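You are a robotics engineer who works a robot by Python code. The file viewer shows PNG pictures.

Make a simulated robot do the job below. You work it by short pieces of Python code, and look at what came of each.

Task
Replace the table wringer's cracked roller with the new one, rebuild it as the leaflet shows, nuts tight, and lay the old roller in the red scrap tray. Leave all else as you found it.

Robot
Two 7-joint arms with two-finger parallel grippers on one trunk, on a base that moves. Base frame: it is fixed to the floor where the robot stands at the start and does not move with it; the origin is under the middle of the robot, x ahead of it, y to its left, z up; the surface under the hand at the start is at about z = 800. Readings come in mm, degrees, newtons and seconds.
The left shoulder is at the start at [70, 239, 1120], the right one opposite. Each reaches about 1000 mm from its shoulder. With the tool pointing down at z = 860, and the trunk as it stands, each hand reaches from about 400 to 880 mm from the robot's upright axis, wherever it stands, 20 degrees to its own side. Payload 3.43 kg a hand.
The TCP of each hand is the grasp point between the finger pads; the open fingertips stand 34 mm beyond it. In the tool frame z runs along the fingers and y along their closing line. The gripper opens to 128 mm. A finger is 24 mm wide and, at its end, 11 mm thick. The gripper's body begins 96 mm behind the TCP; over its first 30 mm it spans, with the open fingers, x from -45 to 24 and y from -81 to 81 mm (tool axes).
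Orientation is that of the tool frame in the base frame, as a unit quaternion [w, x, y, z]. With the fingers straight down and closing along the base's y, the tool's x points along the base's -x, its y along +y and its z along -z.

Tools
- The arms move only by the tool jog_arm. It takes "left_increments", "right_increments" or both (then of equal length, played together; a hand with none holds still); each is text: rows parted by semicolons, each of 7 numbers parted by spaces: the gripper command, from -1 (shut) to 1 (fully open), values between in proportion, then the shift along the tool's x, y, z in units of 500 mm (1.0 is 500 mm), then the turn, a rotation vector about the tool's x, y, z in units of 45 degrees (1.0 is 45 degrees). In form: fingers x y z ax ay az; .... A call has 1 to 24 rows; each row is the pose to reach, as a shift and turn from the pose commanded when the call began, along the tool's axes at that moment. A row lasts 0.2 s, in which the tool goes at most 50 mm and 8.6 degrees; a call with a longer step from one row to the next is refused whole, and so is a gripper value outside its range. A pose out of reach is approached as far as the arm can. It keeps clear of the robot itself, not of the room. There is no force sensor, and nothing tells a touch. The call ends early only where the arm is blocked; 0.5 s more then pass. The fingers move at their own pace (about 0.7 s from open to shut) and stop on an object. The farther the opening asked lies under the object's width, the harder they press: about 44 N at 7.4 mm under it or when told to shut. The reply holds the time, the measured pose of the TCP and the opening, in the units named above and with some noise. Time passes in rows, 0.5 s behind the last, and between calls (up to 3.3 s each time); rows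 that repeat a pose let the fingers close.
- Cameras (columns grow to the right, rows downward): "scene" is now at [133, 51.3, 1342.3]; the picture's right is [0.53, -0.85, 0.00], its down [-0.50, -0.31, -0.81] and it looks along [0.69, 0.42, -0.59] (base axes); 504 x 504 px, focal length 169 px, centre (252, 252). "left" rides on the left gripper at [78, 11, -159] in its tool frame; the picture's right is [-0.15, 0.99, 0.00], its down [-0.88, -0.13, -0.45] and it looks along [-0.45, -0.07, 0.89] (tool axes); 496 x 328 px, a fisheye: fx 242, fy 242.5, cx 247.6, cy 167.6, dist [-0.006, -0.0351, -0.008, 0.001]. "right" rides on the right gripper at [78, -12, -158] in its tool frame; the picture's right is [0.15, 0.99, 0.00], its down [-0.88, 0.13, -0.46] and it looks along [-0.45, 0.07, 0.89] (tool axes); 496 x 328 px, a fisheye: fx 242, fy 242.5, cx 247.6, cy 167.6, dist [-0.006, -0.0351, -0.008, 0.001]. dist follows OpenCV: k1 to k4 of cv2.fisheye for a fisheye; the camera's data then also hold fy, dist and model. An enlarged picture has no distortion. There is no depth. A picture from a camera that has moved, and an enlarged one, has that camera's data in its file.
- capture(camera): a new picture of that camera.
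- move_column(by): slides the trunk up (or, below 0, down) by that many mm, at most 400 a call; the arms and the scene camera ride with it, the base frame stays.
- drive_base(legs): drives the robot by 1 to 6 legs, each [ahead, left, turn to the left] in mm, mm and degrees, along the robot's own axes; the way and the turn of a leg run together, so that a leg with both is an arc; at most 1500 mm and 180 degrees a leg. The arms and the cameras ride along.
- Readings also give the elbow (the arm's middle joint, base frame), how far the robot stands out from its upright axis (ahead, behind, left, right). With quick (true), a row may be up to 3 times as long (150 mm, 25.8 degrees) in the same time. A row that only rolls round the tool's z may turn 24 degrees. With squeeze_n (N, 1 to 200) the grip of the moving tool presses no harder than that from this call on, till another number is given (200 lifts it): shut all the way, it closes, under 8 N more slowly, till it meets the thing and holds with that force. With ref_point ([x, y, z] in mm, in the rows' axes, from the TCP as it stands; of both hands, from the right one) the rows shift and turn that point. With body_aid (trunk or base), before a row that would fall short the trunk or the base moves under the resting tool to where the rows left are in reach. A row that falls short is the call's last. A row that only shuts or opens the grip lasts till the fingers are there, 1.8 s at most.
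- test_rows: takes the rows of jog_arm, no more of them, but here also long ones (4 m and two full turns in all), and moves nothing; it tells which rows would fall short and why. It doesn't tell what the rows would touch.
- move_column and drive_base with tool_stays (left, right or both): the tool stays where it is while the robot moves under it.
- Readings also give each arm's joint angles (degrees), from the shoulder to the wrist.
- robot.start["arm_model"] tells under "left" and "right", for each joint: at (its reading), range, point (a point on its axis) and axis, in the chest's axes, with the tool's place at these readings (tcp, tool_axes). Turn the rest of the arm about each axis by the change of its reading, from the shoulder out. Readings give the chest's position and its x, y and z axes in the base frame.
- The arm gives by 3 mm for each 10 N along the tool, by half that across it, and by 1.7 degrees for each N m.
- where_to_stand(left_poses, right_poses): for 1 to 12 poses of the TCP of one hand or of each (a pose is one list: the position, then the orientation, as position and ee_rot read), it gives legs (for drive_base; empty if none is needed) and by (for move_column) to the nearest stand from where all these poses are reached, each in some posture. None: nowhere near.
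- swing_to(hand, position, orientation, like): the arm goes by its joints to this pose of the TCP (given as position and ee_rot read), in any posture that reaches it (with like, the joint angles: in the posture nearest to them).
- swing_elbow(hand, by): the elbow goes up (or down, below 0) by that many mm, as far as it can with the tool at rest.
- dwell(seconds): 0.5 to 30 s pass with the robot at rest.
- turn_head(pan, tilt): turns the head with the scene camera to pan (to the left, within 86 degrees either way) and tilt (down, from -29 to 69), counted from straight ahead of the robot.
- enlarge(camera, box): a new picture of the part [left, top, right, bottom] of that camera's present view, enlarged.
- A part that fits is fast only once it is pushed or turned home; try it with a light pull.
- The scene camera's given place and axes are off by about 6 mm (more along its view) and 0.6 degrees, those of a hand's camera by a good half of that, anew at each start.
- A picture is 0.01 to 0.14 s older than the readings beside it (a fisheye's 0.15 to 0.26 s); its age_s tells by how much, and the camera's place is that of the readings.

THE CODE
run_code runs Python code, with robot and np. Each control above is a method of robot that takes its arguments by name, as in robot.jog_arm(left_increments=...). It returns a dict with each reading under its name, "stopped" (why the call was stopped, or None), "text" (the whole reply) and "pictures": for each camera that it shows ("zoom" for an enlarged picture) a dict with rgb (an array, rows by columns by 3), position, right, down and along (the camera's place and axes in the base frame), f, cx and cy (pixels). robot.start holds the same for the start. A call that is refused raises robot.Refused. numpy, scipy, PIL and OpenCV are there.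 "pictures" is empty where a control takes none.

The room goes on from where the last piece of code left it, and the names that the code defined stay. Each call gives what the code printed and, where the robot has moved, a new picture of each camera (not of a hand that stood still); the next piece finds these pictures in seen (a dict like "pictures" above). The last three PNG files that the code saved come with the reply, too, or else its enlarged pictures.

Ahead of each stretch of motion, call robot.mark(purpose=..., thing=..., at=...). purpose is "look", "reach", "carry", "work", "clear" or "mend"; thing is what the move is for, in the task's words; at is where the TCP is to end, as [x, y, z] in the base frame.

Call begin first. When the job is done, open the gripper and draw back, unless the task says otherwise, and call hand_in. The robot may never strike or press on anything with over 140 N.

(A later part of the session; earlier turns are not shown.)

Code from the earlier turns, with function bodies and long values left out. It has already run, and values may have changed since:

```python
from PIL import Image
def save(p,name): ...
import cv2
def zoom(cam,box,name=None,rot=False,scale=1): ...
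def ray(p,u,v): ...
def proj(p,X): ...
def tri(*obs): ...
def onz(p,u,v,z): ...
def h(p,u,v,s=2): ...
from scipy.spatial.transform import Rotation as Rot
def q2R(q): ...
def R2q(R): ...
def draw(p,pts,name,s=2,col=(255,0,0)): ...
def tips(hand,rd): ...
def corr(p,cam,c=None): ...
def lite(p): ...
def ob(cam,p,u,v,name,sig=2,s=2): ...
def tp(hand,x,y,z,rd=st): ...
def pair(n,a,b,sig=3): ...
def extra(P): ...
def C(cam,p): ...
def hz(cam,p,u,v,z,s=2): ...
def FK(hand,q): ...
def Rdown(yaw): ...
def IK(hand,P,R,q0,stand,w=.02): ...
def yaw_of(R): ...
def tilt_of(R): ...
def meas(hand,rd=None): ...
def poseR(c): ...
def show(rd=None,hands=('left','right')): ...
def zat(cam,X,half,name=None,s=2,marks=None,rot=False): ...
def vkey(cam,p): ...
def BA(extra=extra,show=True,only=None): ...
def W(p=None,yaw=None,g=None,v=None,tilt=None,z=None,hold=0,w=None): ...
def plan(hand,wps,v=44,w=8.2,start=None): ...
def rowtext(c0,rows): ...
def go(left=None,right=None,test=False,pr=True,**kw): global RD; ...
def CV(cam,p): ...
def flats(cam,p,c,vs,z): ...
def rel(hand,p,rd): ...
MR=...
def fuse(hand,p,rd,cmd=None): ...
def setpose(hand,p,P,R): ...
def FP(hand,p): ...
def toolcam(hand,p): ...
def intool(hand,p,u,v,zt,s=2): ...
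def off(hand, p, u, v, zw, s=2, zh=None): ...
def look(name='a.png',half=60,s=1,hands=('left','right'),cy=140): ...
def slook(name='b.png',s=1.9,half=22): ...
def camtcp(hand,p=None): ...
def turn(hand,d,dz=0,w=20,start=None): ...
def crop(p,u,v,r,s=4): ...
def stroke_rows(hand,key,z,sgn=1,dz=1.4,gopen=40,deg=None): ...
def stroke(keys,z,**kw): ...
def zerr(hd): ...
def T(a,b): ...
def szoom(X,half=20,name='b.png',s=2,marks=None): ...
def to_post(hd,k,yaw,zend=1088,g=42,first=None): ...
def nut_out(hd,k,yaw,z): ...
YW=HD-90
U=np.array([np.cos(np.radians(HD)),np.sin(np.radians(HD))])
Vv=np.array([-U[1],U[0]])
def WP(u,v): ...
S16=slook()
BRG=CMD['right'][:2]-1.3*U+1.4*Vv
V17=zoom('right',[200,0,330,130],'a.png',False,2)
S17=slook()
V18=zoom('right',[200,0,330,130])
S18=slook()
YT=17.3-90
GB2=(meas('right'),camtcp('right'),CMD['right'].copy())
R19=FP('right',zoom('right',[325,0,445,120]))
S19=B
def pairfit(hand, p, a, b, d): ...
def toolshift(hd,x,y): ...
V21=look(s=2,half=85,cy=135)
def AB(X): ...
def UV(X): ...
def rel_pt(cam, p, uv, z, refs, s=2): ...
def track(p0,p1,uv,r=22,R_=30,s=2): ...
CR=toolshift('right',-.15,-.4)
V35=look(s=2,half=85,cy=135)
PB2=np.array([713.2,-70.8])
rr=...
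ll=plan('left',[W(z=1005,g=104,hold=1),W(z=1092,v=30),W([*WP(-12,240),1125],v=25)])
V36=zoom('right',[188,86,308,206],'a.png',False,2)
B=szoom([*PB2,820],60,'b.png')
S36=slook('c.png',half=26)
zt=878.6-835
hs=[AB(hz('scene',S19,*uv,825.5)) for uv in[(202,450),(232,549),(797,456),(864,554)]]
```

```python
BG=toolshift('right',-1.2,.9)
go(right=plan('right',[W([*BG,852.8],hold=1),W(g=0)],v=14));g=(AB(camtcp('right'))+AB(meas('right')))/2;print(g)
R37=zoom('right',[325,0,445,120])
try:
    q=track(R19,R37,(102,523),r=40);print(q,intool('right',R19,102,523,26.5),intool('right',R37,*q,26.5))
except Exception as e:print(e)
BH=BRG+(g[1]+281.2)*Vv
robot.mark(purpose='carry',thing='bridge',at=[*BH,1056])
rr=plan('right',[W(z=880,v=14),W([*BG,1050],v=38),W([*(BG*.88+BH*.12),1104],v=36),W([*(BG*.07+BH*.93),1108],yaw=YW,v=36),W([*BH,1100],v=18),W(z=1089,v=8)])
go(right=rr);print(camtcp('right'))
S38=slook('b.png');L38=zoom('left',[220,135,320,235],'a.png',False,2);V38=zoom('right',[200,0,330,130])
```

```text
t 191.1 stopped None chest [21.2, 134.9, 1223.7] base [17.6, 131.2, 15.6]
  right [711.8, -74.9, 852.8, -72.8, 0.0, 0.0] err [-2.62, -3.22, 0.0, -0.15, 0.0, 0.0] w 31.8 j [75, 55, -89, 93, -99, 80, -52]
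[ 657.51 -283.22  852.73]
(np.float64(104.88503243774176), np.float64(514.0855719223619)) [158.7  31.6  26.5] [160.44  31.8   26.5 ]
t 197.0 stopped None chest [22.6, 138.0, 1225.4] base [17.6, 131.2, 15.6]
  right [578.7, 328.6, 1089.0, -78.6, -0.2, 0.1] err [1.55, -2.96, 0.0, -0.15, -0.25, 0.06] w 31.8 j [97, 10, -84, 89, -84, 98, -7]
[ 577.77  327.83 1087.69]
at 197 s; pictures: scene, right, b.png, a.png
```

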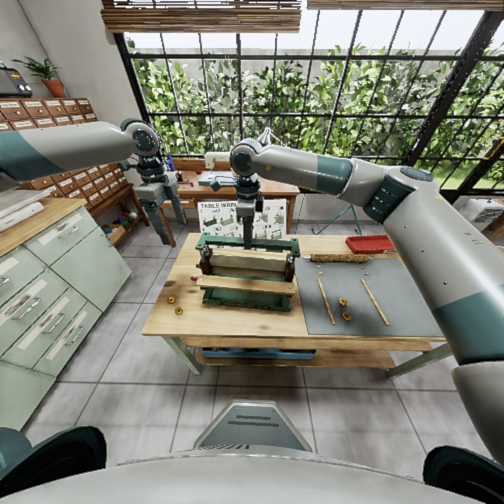

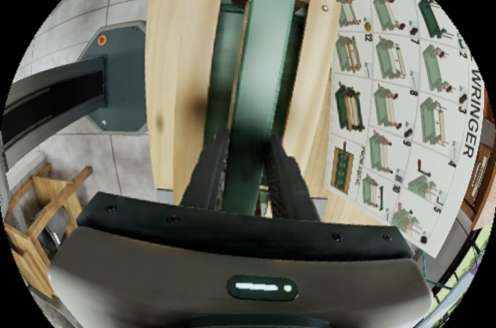

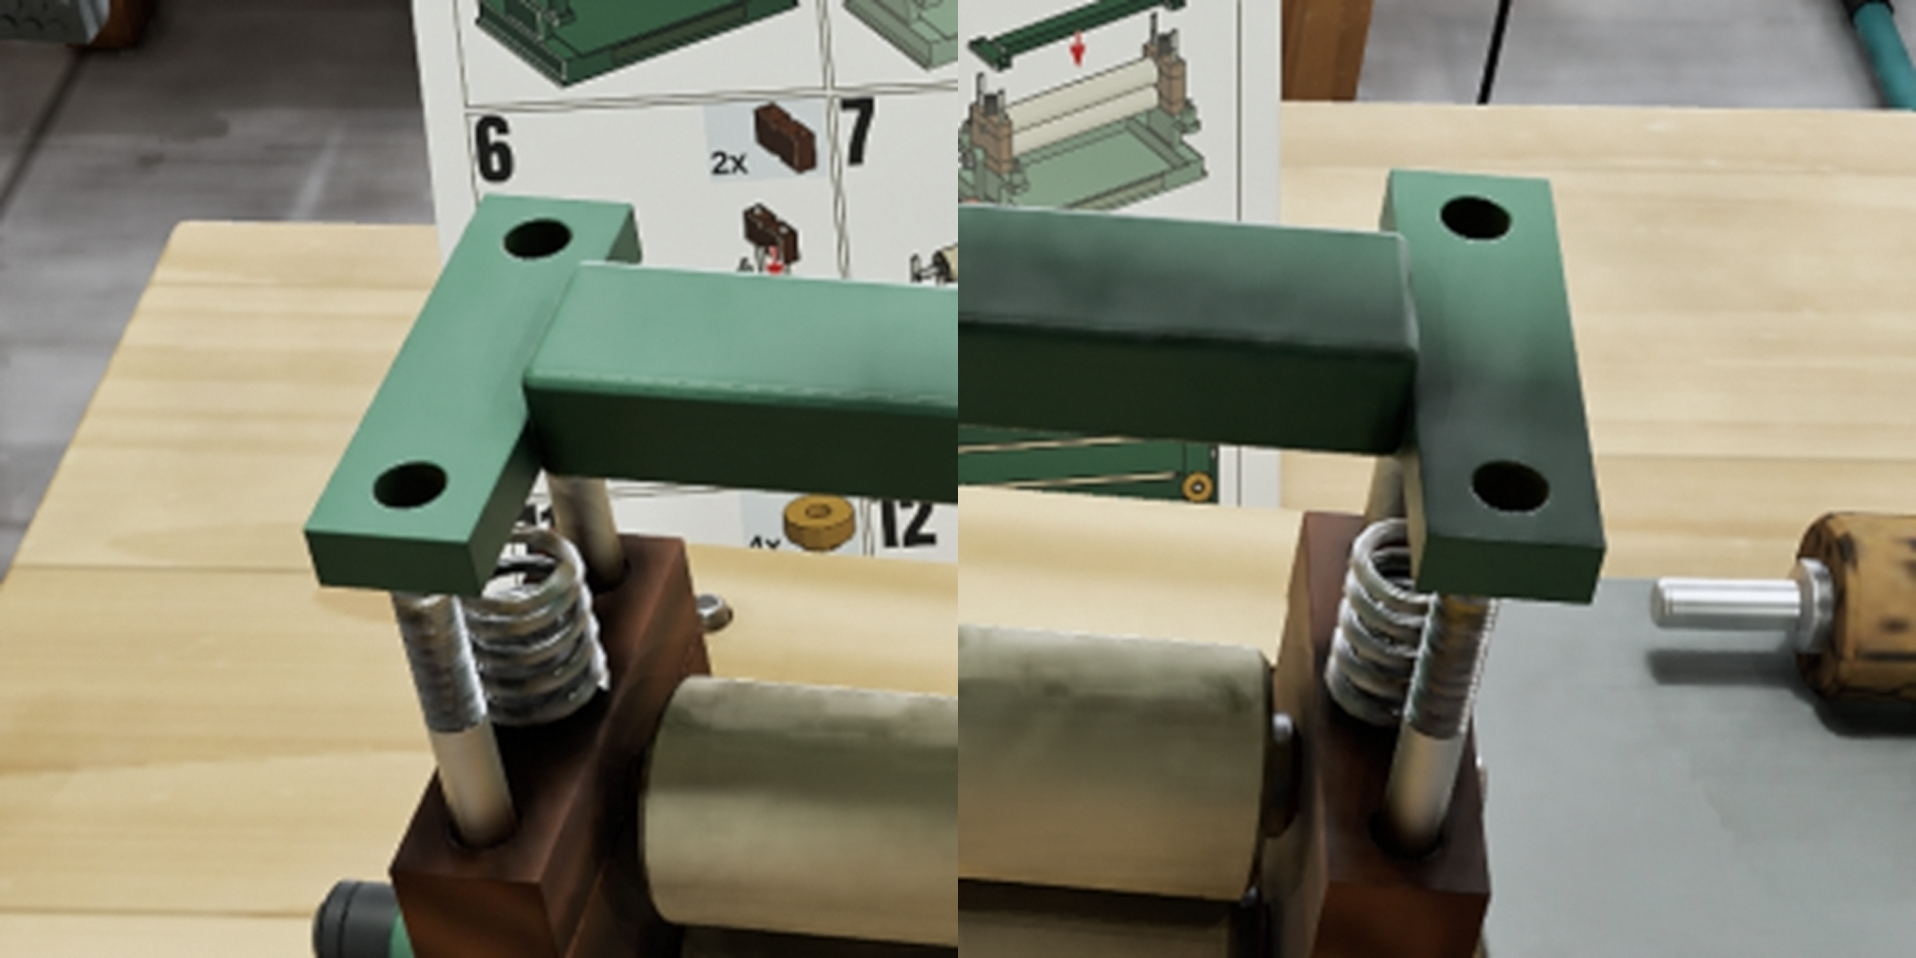

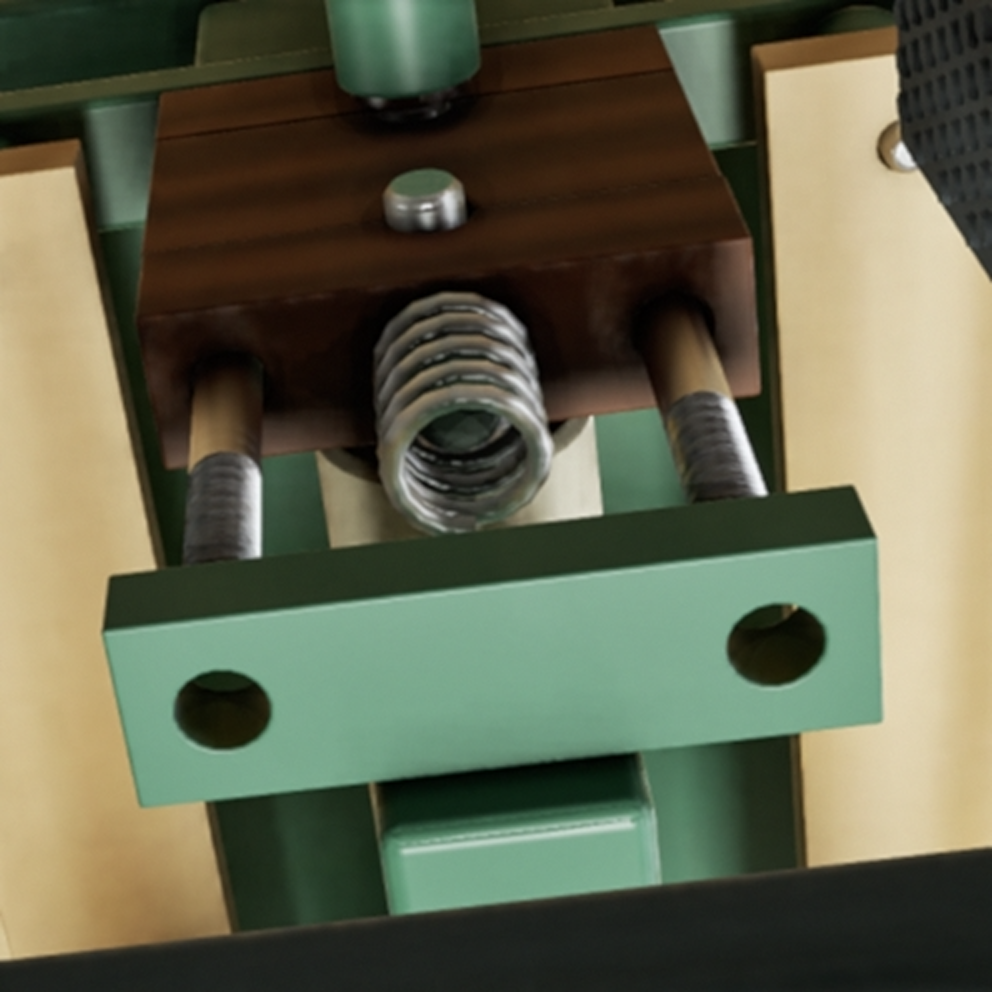

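```python
def holes(S,hl,hr,rl,rr_,z):
    o=[]
    for k,hh,r,sv in(('left',hl,rl,160),('right',hr,rr_,-160)):
        ref=[(r,(-37,sv,1008))];o.append(np.mean([rel_pt('scene',S[k],x,z,ref,1.9) for x in hh],0))
    return np.array(o)
sh=lambda L:[(a-958,b) for a,b in L]
A=holes(S18,[(385,476),(516,230)],sh([(1514,501),(1478,234)]),(444,729),(1448-958,757),1063.6)
Bq=holes(S38,[(409,485),(537,238)],sh([(1510,485),(1475,218)]),(456,733),(1423-958,737),1061.4)
print(A,Bq,Bq-A,sep='\n')
print('left cam holes',pairfit('left',L38,(222,709),(777,644),64),'rings',pairfit('left',L38,(225,453),(696,393),64))
pl=camtcp('left');print(pl,meas('left'))
e=UV(hz('left',L38,(222+777)/2,(709+644)/2,1061.4));print([UV(hz('left',L38,*x,1061.4)) for x in[(222,709),(777,644)]],[UV(hz('left',L38,*x,1008)) for x in[(225,453),(696,393)]],[UV(hz('left',L38,*x,986.2)) for x in[(138,316),(751,237)]])
q=track(V18,V38,(968,85),r=20);print(q)
```

```text
[[  -7.47  156.98 1063.6 ]
 [  -7.23 -159.83 1063.6 ]]
[[  -4.39  156.72 1061.4 ]
 [  -3.74 -163.98 1061.4 ]]
[[ 3.08 -0.25 -2.2 ]
 [ 3.5  -4.15 -2.2 ]]
left cam holes (array([-84.58,  11.33,  63.66]), np.float64(-0.42)) rings (array([-81.34,  11.19, 117.12]), np.float64(-0.24))
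[ 520.02  566.17 1124.94] [ 518.2   567.5  1124.5   -78.39   -0.27    0.22]
[array([ -29.98,  156.69, 1061.4 ]), array([  34.05,  156.41, 1061.4 ])] [array([ -30.36,  159.73, 1008.  ]), array([  33.65,  159.6 , 1008.  ])] [array([-41.57, 171.34, 986.2 ]), array([ 45.59, 170.84, 986.2 ])]
(np.float64(968.2709673047066), np.float64(64.03395655751228))
at 197 s; pictures: none, as the robot has not moved
```

```python
print('pinBL in hand',intool('right',V18,968,85,1089.8-937.8),intool('right',V38,*q,1088.3-937.8))
def blob(p,uv,r=48,s=1.9):
    g=cv2.cvtColor(cv2.resize(p['rgb'],None,fx=s,fy=s,interpolation=cv2.INTER_CUBIC),cv2.COLOR_RGB2GRAY).astype(float)
    u,v=[int(x) for x in uv];w=g[v-r:v+r+1,u-r:u+r+1];th=(np.median(w[r-5:r+5,r-5:r+5])+np.percentile(w,60))/2
    n,l=cv2.connectedComponents((w<th).astype(np.uint8));m=l==l[r,r];yy,xx=np.nonzero(m);return (u-r+xx.mean(),v-r+yy.mean())
res={}
for nm,S,hl,hr,z in(('ref',S18,[(385,476),(516,230)],[(556,501),(520,234)],1063.6),('now',S38,[(409,485),(537,238)],[(552,485),(517,218)],1061.5)):
    for k,hh,fx in(('left',hl,[(444,729),(706,617)]),('right',hr,[(490,757)])):
        H=[UV(hz('scene',S[k],*blob(S[k],x),z,1.9)) for x in hh]
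        F=[x if nm=='ref' else track(S18[k],S38[k],x,r=32,R_=40,s=1.9) for x in fx]
        Fz=[UV(hz('scene',S[k],*x,zz,1.9)) for x,zz in zip(F,[1014,938])]
        res[nm,k]=(np.mean(H,0),np.array(Fz));print(nm,k,np.array(H).round(2).tolist(),np.round(F,1).tolist(),np.round(Fz,2).tolist())
for k in('left','right'):print(k,(res['now',k][0]-res['ref',k][0])[:2]-(res['now',k][1]-res['ref',k][1])[:,:2])
```

```text
pinBL in hand [165.11  88.93 152.  ] [167.62  87.43 150.5 ]
ref left [[-33.37, 158.51, 1063.6], [30.01, 158.26, 1063.6]] [[444, 729], [706, 617]] [[-36.88, 158.31, 1014.0], [75.25, 158.07, 938.0]]
ref right [[-33.13, -160.48, 1063.6], [30.06, -160.3, 1063.6]] [[490, 757]] [[-37.34, -159.08, 1014.0]]
now left [[-30.57, 157.81, 1061.5], [33.15, 157.48, 1061.5]] [[454.1, 732.4], [712.7, 612.8]] [[-36.87, 158.31, 1014.0], [75.28, 157.91, 938.0]]
now right [[-30.25, -162.63, 1061.5], [33.43, -162.58, 1061.5]] [[477.2, 738.4]] [[-37.38, -159.17, 1014.0]]
left [[ 2.96 -0.74]
 [ 2.94 -0.58]]
right [[ 3.17 -2.13]]
at 197 s; pictures: none, as the robot has not moved
```

```python
BH2=BH-1.0*U+2.1*Vv
go(right=plan('right',[W([*BH2,1084.5])],v=3));print(camtcp('right'))
S39=slook('b.png');L39=zoom('left',[220,135,320,235],'a.png',False,2);V39=zoom('right',[200,0,330,130])
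def bridge_state(S,Sprev,hl,hr):
    px={k:[blob(S[k],track(Sprev[k],S[k],x,r=45,R_=60,s=1.9)) for x in hh] for k,hh in(('left',hl),('right',hr))}
    from scipy.optimize import brentq
    def Hs(z): return {k:np.mean([UV(hz('scene',S[k],*x,z,1.9)) for x in px[k]],0) for k in px}
    z=brentq(lambda z:Hs(z)['left'][1]-Hs(z)['right'][1]-320,1000,1100)
    F={k:UV(hz('scene',S[k],*track(S18[k],S[k],x,r=32,R_=40,s=1.9),1014,1.9)) for k,x in(('left',(444,729)),('right',(490,757)))}
    return z,Hs(z),F,px
print(bridge_state(S18,S18,[(385,476),(516,230)],[(556,501),(520,234)])[:3])
print(bridge_state(S39,S38,[(409,485),(537,238)],[(552,485),(517,218)])[:3])
q=track(V18,V39,(968,85),r=20);print(intool('right',V39,*q,1084-937.8))
```

```text
t 198.0 stopped None chest [22.6, 138.2, 1225.4] base [17.6, 131.2, 15.6]
  right [578.7, 330.3, 1084.1, -78.4, -0.3, 0.1] err [2.95, -3.12, -0.4, 0.01, -0.25, 0.06] w 31.8 j [96, 10, -84, 89, -84, 97, -7]
[ 577.32  330.84 1083.84]
(1062.2155888569048, {'left': array([   0.02,  159.23, 1062.22]), 'right': array([   0.17, -160.77, 1062.22])}, {'left': array([ -36.88,  158.32, 1014.  ]), 'right': array([ -37.34, -159.08, 1014.  ])})
(1057.2744005306483, {'left': array([   0.21,  160.02, 1057.27]), 'right': array([   0.9 , -159.98, 1057.27])}, {'left': array([ -37.08,  158.37, 1014.  ]), 'right': array([ -37.53, -159.  , 1014.  ])})
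[164.98  87.09 146.2 ]
at 198 s; pictures: scene, right, b.png, a.png
```

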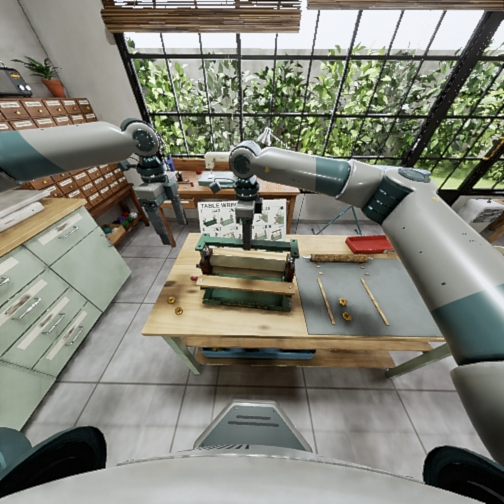

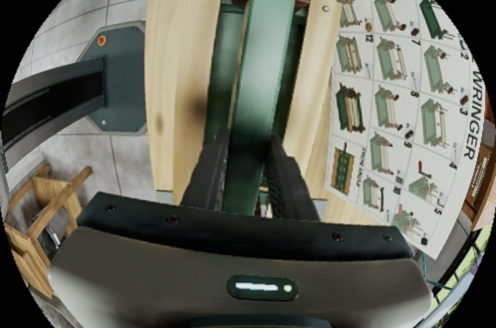

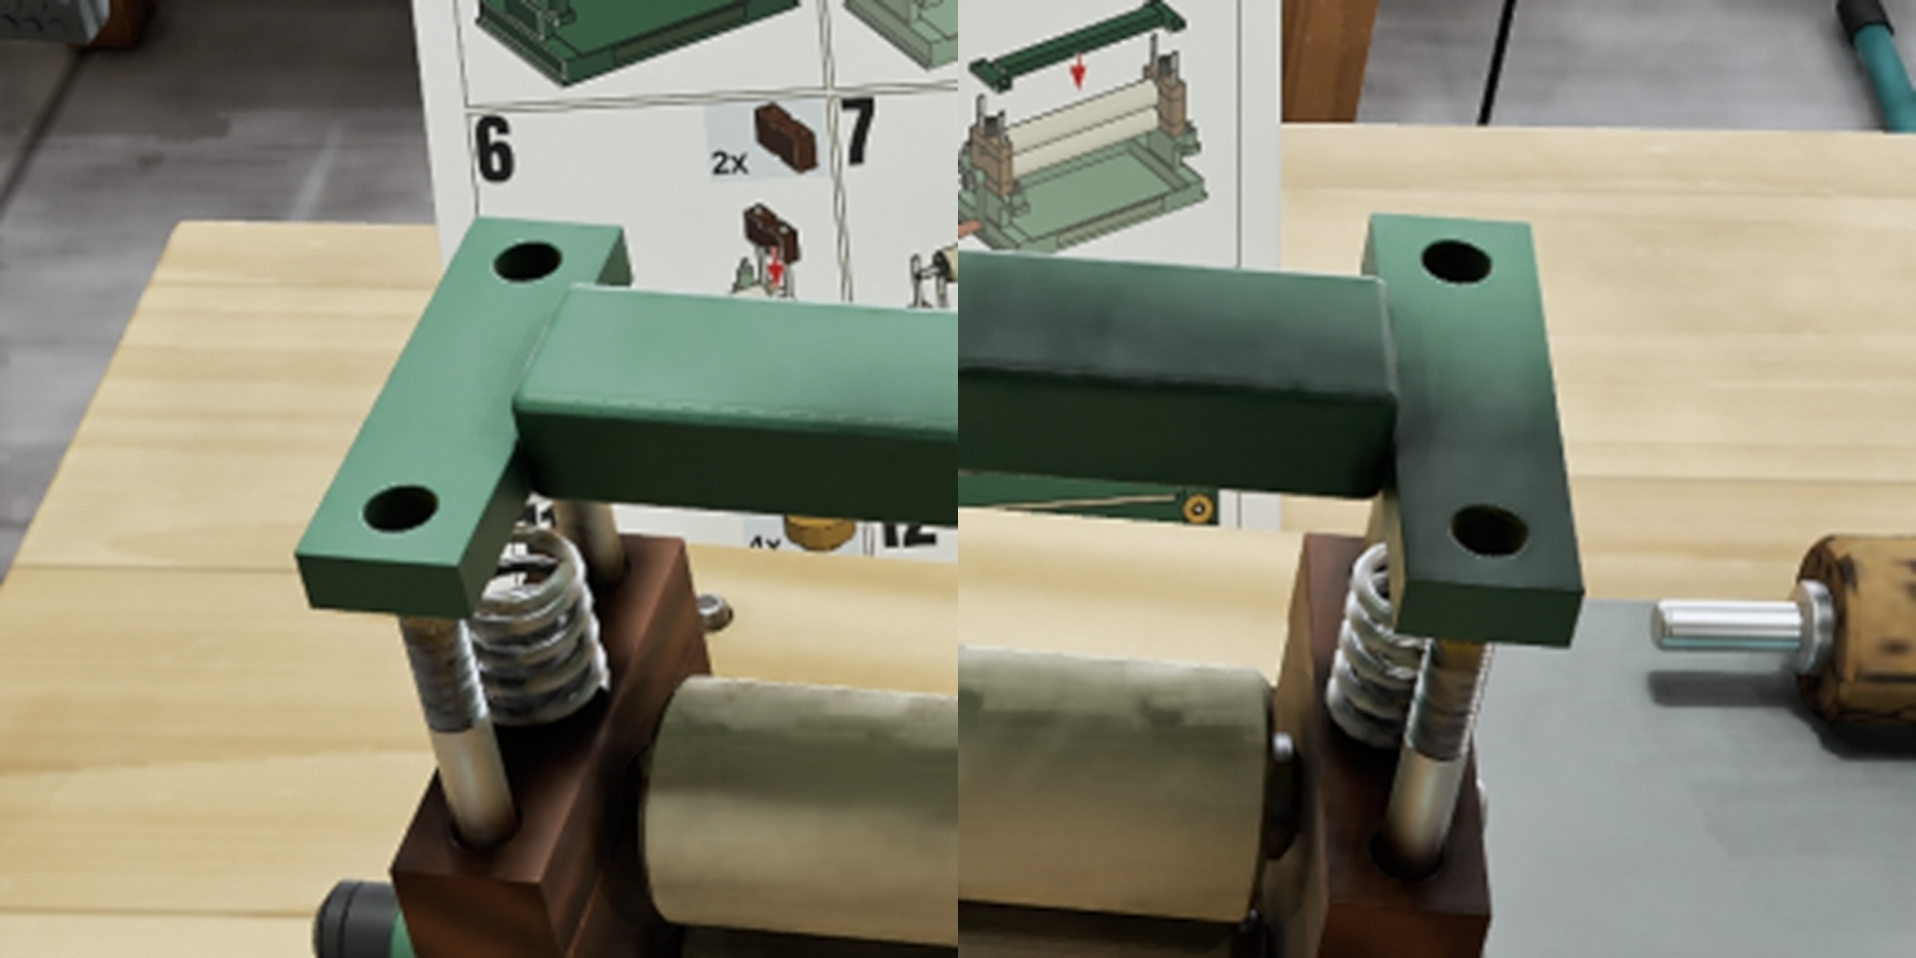

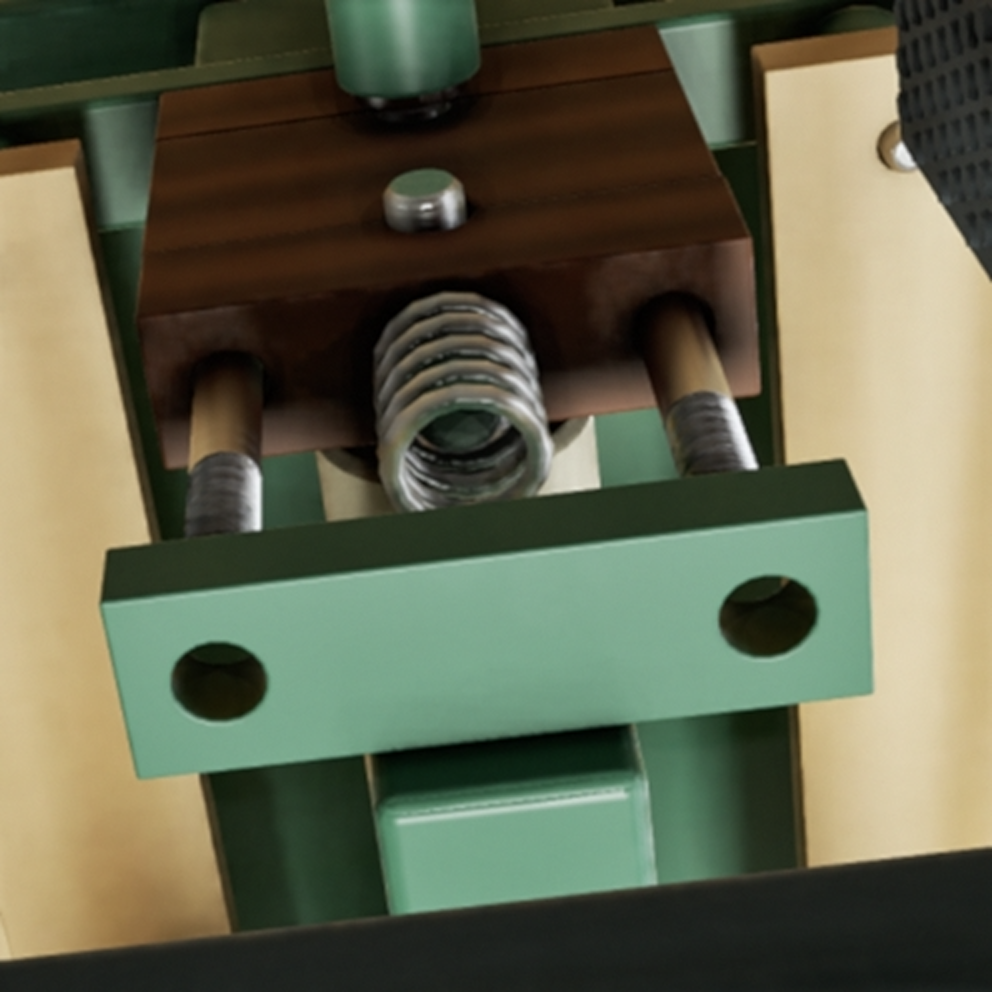

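```python
BH3=BH2-.7*U-.2*Vv
go(right=plan('right',[W([*BH3,1082]),W(z=1074)],v=3));print(zerr('right'))
S40=slook('b.png');L40=zoom('left',[220,135,320,235],'a.png',False,2)
```

```text
t 199.3 stopped None chest [22.4, 138.1, 1225.4] base [17.6, 131.2, 15.6]
  right [576.1, 331.1, 1075.6, -78.8, -1.3, -0.4] err [1.0, -1.98, 1.6, -0.41, -1.35, -0.38] w 31.8 j [96, 9, -85, 89, -84, 98, -6]
1.504619287039759
at 199 s; pictures: scene, right, b.png, a.png
```

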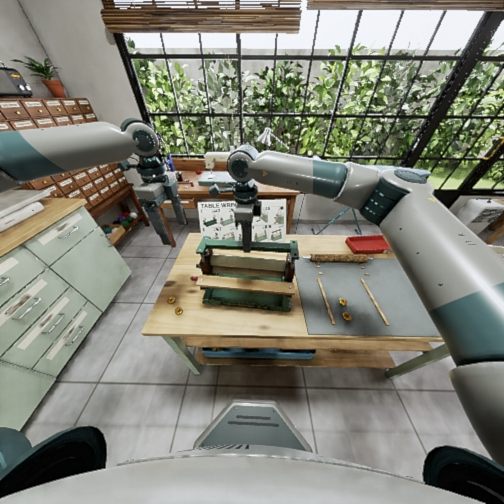

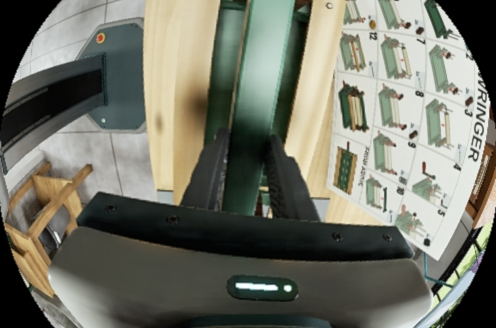

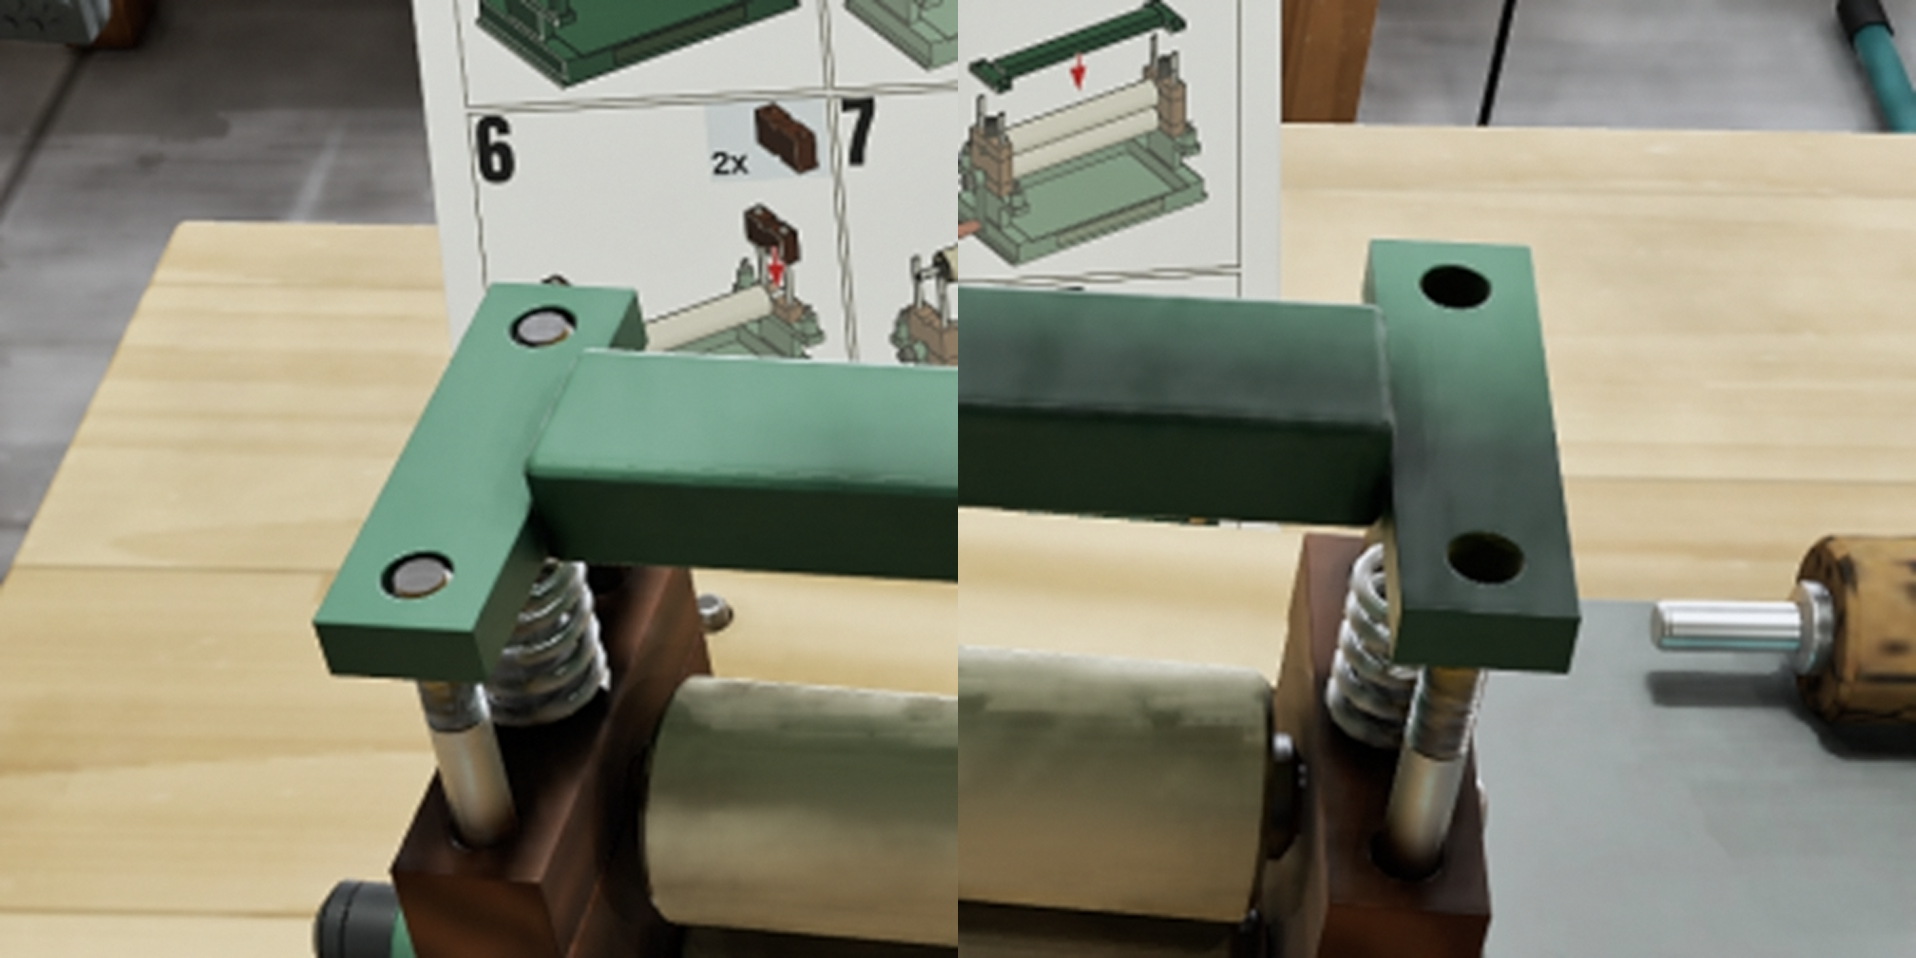

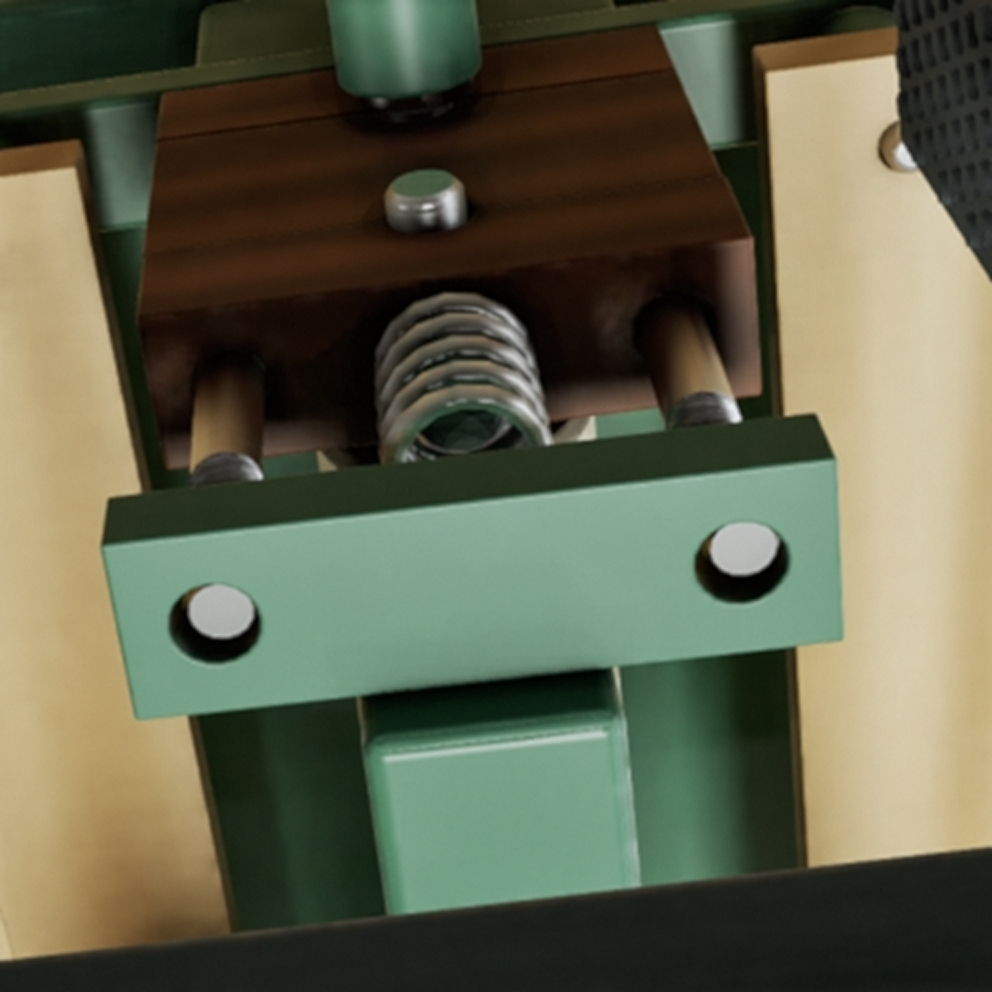

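```python
S=S40['right']
Fr=track(S18['right'],S,(490,757),r=32,R_=40,s=1.9);F=UV(hz('scene',S,*Fr,1014,1.9));print(F)
for z in(1052.5,1053.3,1054):print(z,[UV(hz('scene',S,*blob(S,x),z,1.9)) for x in[(528,557),(497,286)]])
# post tops in an earlier free view, with the same ring as reference
S_=S36['right'];
for S_,pp,ring in((S16['right'],[(1484-958,594),(1449-958,326)],None),(S36['right'],[(1474-958,578),(1446-958,351)],(1444-958,706))):
    print([UV(hz('scene',S_,*x,1043.3,1.9)) for x in pp], None if ring is None else UV(hz('scene',S_,*ring,1014,1.9)))
S_=S40['left'];print('left posts',[UV(hz('scene',S_,*x,1043.3,1.9)) for x in[(420,576),(541,327)]])
print('left cam posts',[UV(hz('left',L40,*x,1043.3)) for x in[(221,611),(744,549)]],'holes',[UV(hz('left',L40,*x,1045)) for x in[(214,623),(742,561)]])
Z=zat('scene',[*WP(0,-160),1045],12,'a.png',2)
```

```text
[ -37.38 -159.12 1014.  ]
1052.5 [array([ -31.75, -160.33, 1052.5 ]), array([  32.3 , -160.68, 1052.5 ])]
1053.3 [array([ -32.61, -160.12, 1053.3 ]), array([  31.3 , -160.46, 1053.3 ])]
1054 [array([ -33.37, -159.93, 1054.  ]), array([  30.43, -160.28, 1054.  ])]
[array([ -31.78, -160.17, 1043.3 ]), array([  31.65, -159.67, 1043.3 ])] None
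[array([ -32.49, -159.78, 1043.3 ]), array([  30.8 , -159.22, 1043.3 ])] [ -36.35 -159.   1014.  ]
left posts [array([ -31.74,  159.89, 1043.3 ]), array([  32.08,  160.17, 1043.3 ])]
left cam posts [array([ -30.27,  158.2 , 1043.3 ]), array([  33.65,  157.78, 1043.3 ])] holes [array([ -31.17,  157.73, 1045.  ]), array([  33.08,  157.25, 1045.  ])]
at 199 s; pictures: a.png
```

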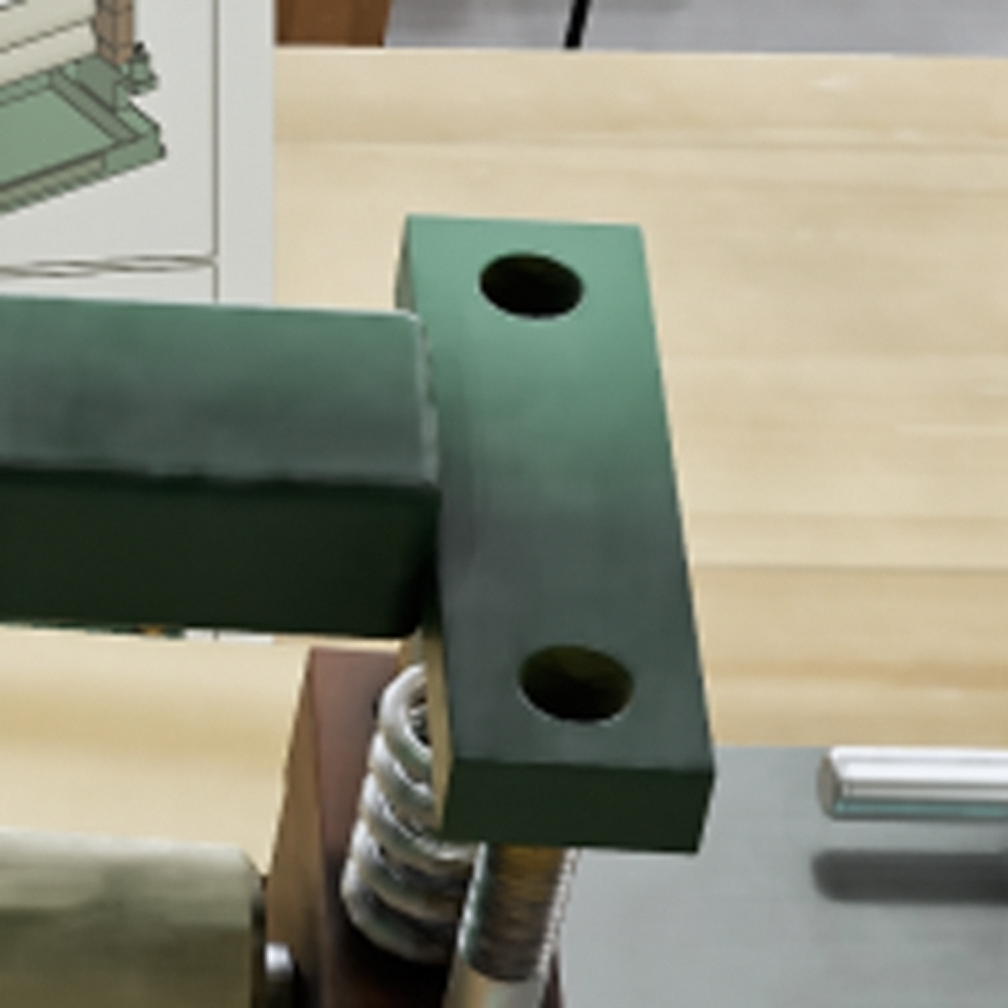

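```python
robot.mark(purpose='mend',thing='bridge',at=[*BH3,1074])
BH4=BH3+.9*U+1.0*Vv
go(right=plan('right',[W([*BH4,1075.5],hold=1)],v=1.2));print(zerr('right'))
S41=slook('b.png');L41=zoom('left',[220,135,320,235],'a.png',False,2)
```

```text
t 200.3 stopped None chest [22.3, 138.0, 1225.3] base [17.6, 131.2, 15.6]
  right [576.2, 331.6, 1076.0, -78.7, -1.1, -0.1] err [0.42, -2.64, 0.5, -0.31, -1.13, -0.11] w 31.8 j [96, 10, -85, 89, -84, 97, -6]
0.1682459692390239
at 200 s; pictures: scene, b.png, a.png
```

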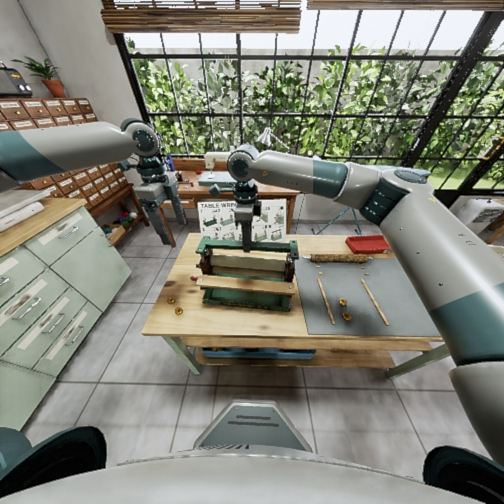

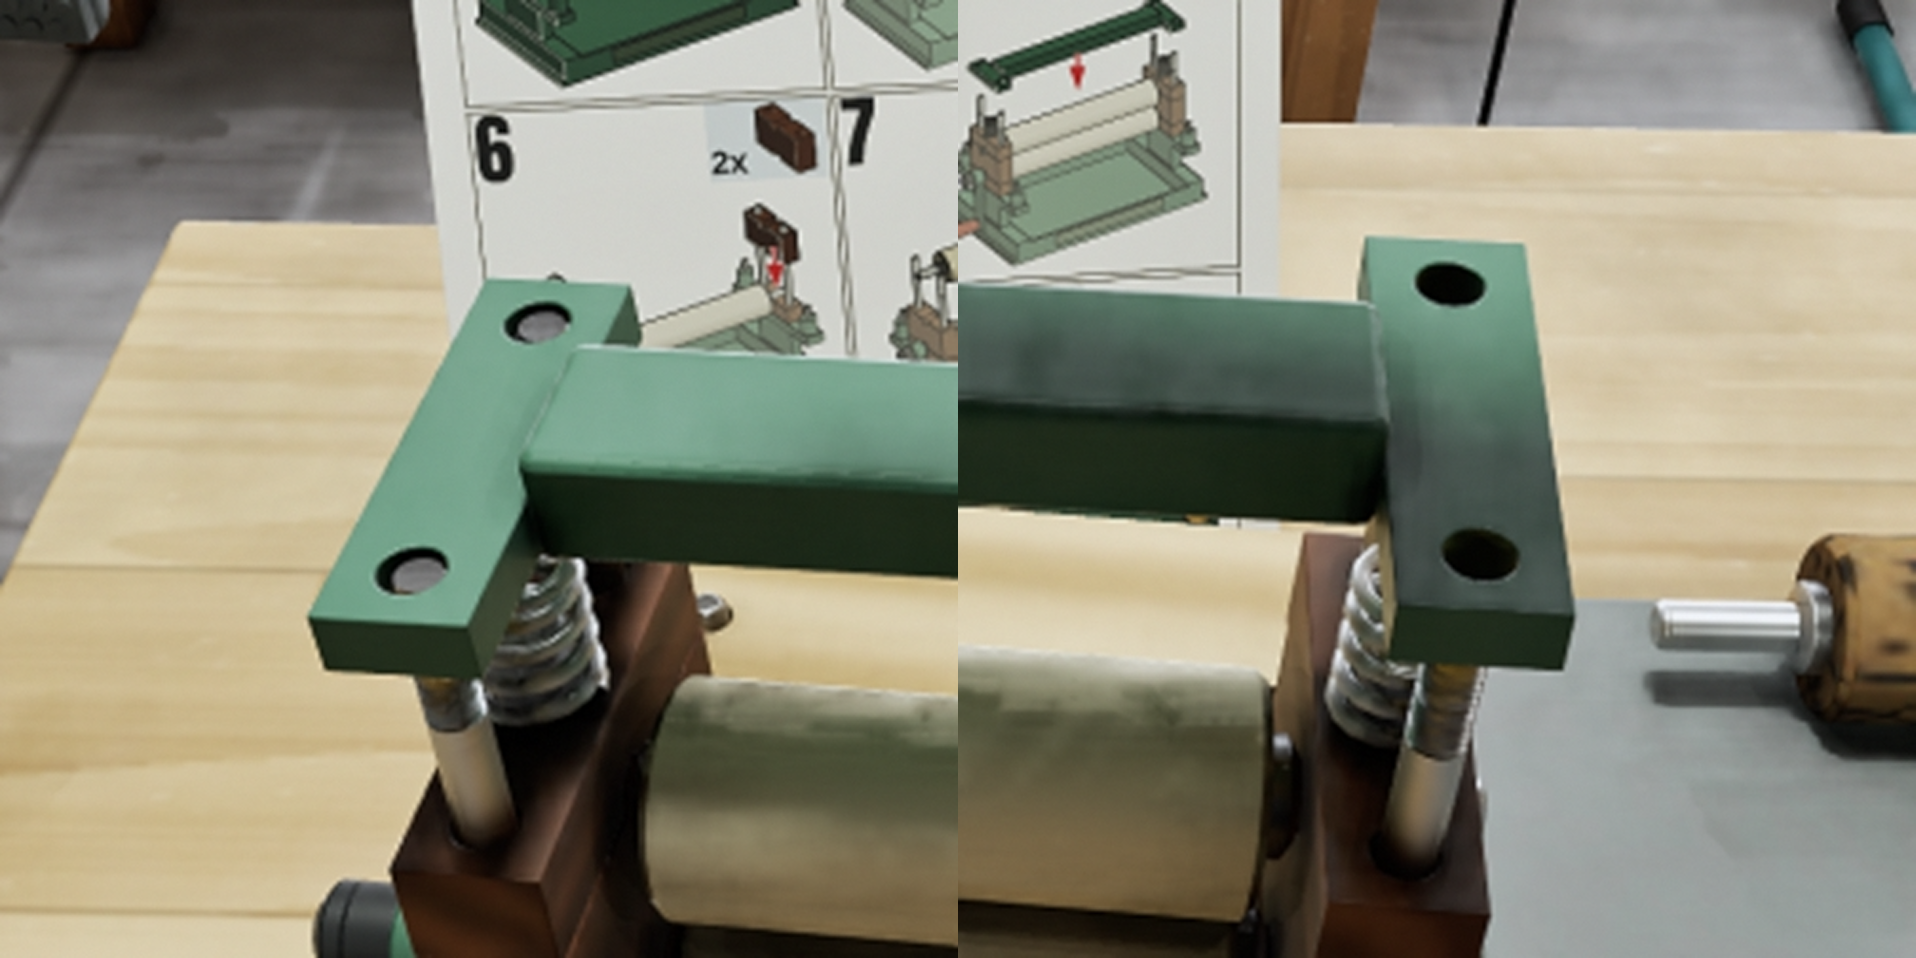

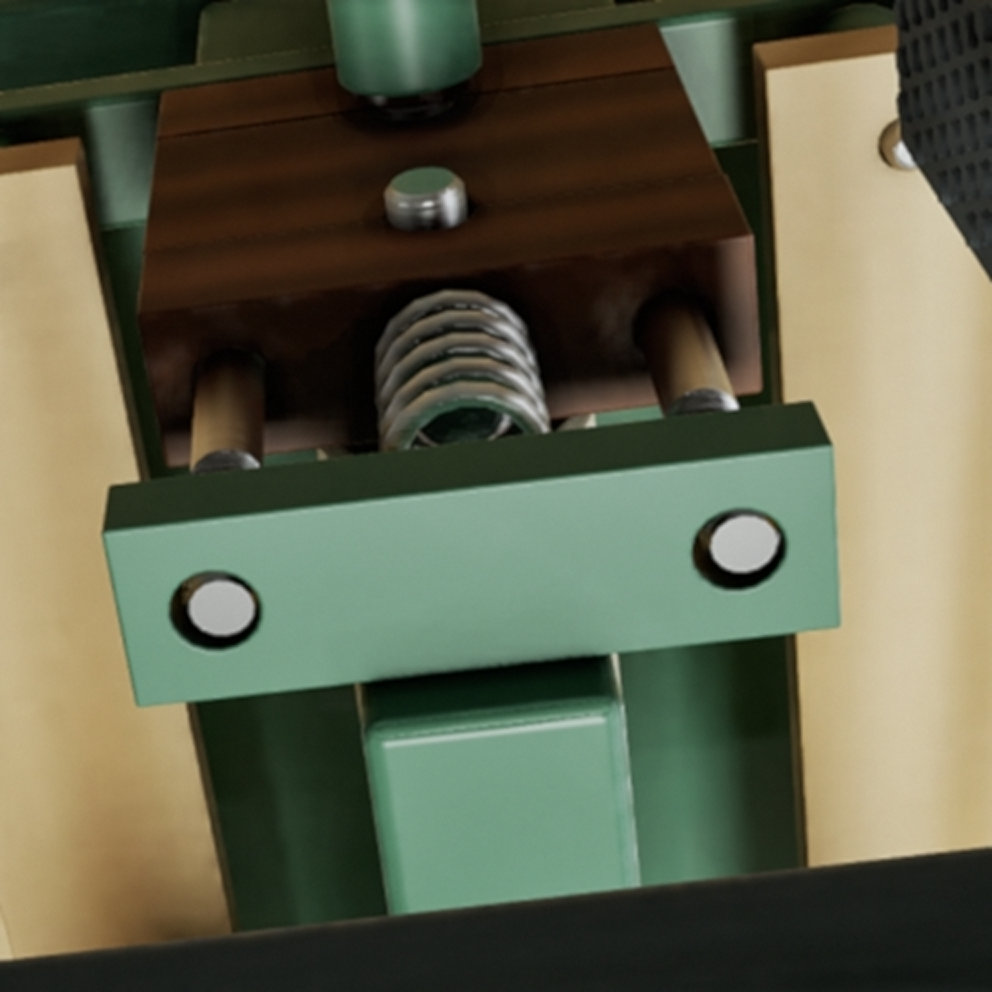

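```python
def edge_pts(p,a,b,n=12,w=10,s=2):
    g=cv2.resize(p['rgb'],None,fx=s,fy=s,interpolation=cv2.INTER_CUBIC).astype(np.float32);a=np.array(a,float);b=np.array(b,float)
    d=(b-a)/np.linalg.norm(b-a);nn=np.array([-d[1],d[0]]);o=[];ts=np.arange(-w,w+.01,.25)
    for f in np.linspace(0,1,n):
        c=a+(b-a)*f;pr=0
        for k in range(-3,4):
            xy=c+k*d+ts[:,None]*nn;pr=pr+cv2.remap(g,xy[:,0].astype(np.float32)[None],xy[:,1].astype(np.float32)[None],cv2.INTER_LINEAR)[0]
        gr=np.linalg.norm(pr[4:]-pr[:-4],axis=1);o.append(c+ts[2+gr.argmax()]*nn)
    return np.array(o)
for nm,S,e,z in(('now',S41['right'],((1400-958,661),(1555-958,668)),1043.3),('ref',S18['right'],((1430-958,610),(1588-958,618)),1051.5)):
    P=np.array([UV(hz('scene',S,*x,z,1.9)) for x in edge_pts(S,*e,s=1.9)]);F=UV(hz('scene',S,*track(S18['right'],S,(490,757),r=32,R_=40,s=1.9),1014,1.9));print(nm,'edge u',P[:,0].mean(),'ring',F)
S=S36['right'];F=UV(hz('scene',S,*track(S18['right'],S,(490,757),r=26,R_=70,s=1.9),1014,1.9));print('S36 ring',F,[UV(hz('scene',S,*x,1043.3,1.9)) for x in[(1473-958,577),(1446-958,350)]])
S=S17['right'];print('seated: top edge',np.mean([UV(hz('scene',S,*x,1030.2,1.9))[0] for x in edge_pts(S,(1392-958,709),(1545-958,717),s=1.9)]),'bottom',np.mean([UV(hz('scene',S,*x,1019.5,1.9))[0] for x in edge_pts(S,(1385-958,760),(1535-958,769),s=1.9)]),[UV(hz('scene',S,*x,1043.3,1.9)) for x in[(1484-958,593),(1449-958,325)]])
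V41=zoom('right',[200,0,330,130],'a.png',False,2)
Image.fromarray(np.hstack([cv2.resize(o['rgb'],None,fx=2,fy=2,interpolation=cv2.INTER_CUBIC) for o in(V18,V41)])).save('a.png')
print(np.round(tilt_of(Rot.from_matrix(np.c_[V41['right'],V41['down'],V41['along']]).as_matrix()@MR['right'].T),2),yaw_of(Rot.from_matrix(np.c_[V41['right'],V41['down'],V41['along']]).as_matrix()@MR['right'].T))
for p in(V17,V18,V38,V39):print(yaw_of(Rot.from_matrix(np.c_[p['right'],p['down'],p['along']]).as_matrix()@MR['right'].T))
```

```text
now edge u -46.004868431944296 ring [ -37.45 -159.04 1014.  ]
ref edge u -44.86945165718365 ring [ -37.34 -159.08 1014.  ]
S36 ring [ -37.27 -159.11 1014.  ] [array([ -32.25, -159.62, 1043.3 ]), array([  31.11, -159.24, 1043.3 ])]
seated: top edge -43.25585721070967 bottom -44.34503345107702 [array([ -31.48, -160.07, 1043.3 ]), array([  31.98, -159.58, 1043.3 ])]
[-1.03 -0.16] -78.77035626183998
-78.57901061623696
-78.56181507788497
-78.47755182015852
-78.42750220800734
at 200 s; pictures: a.png
```

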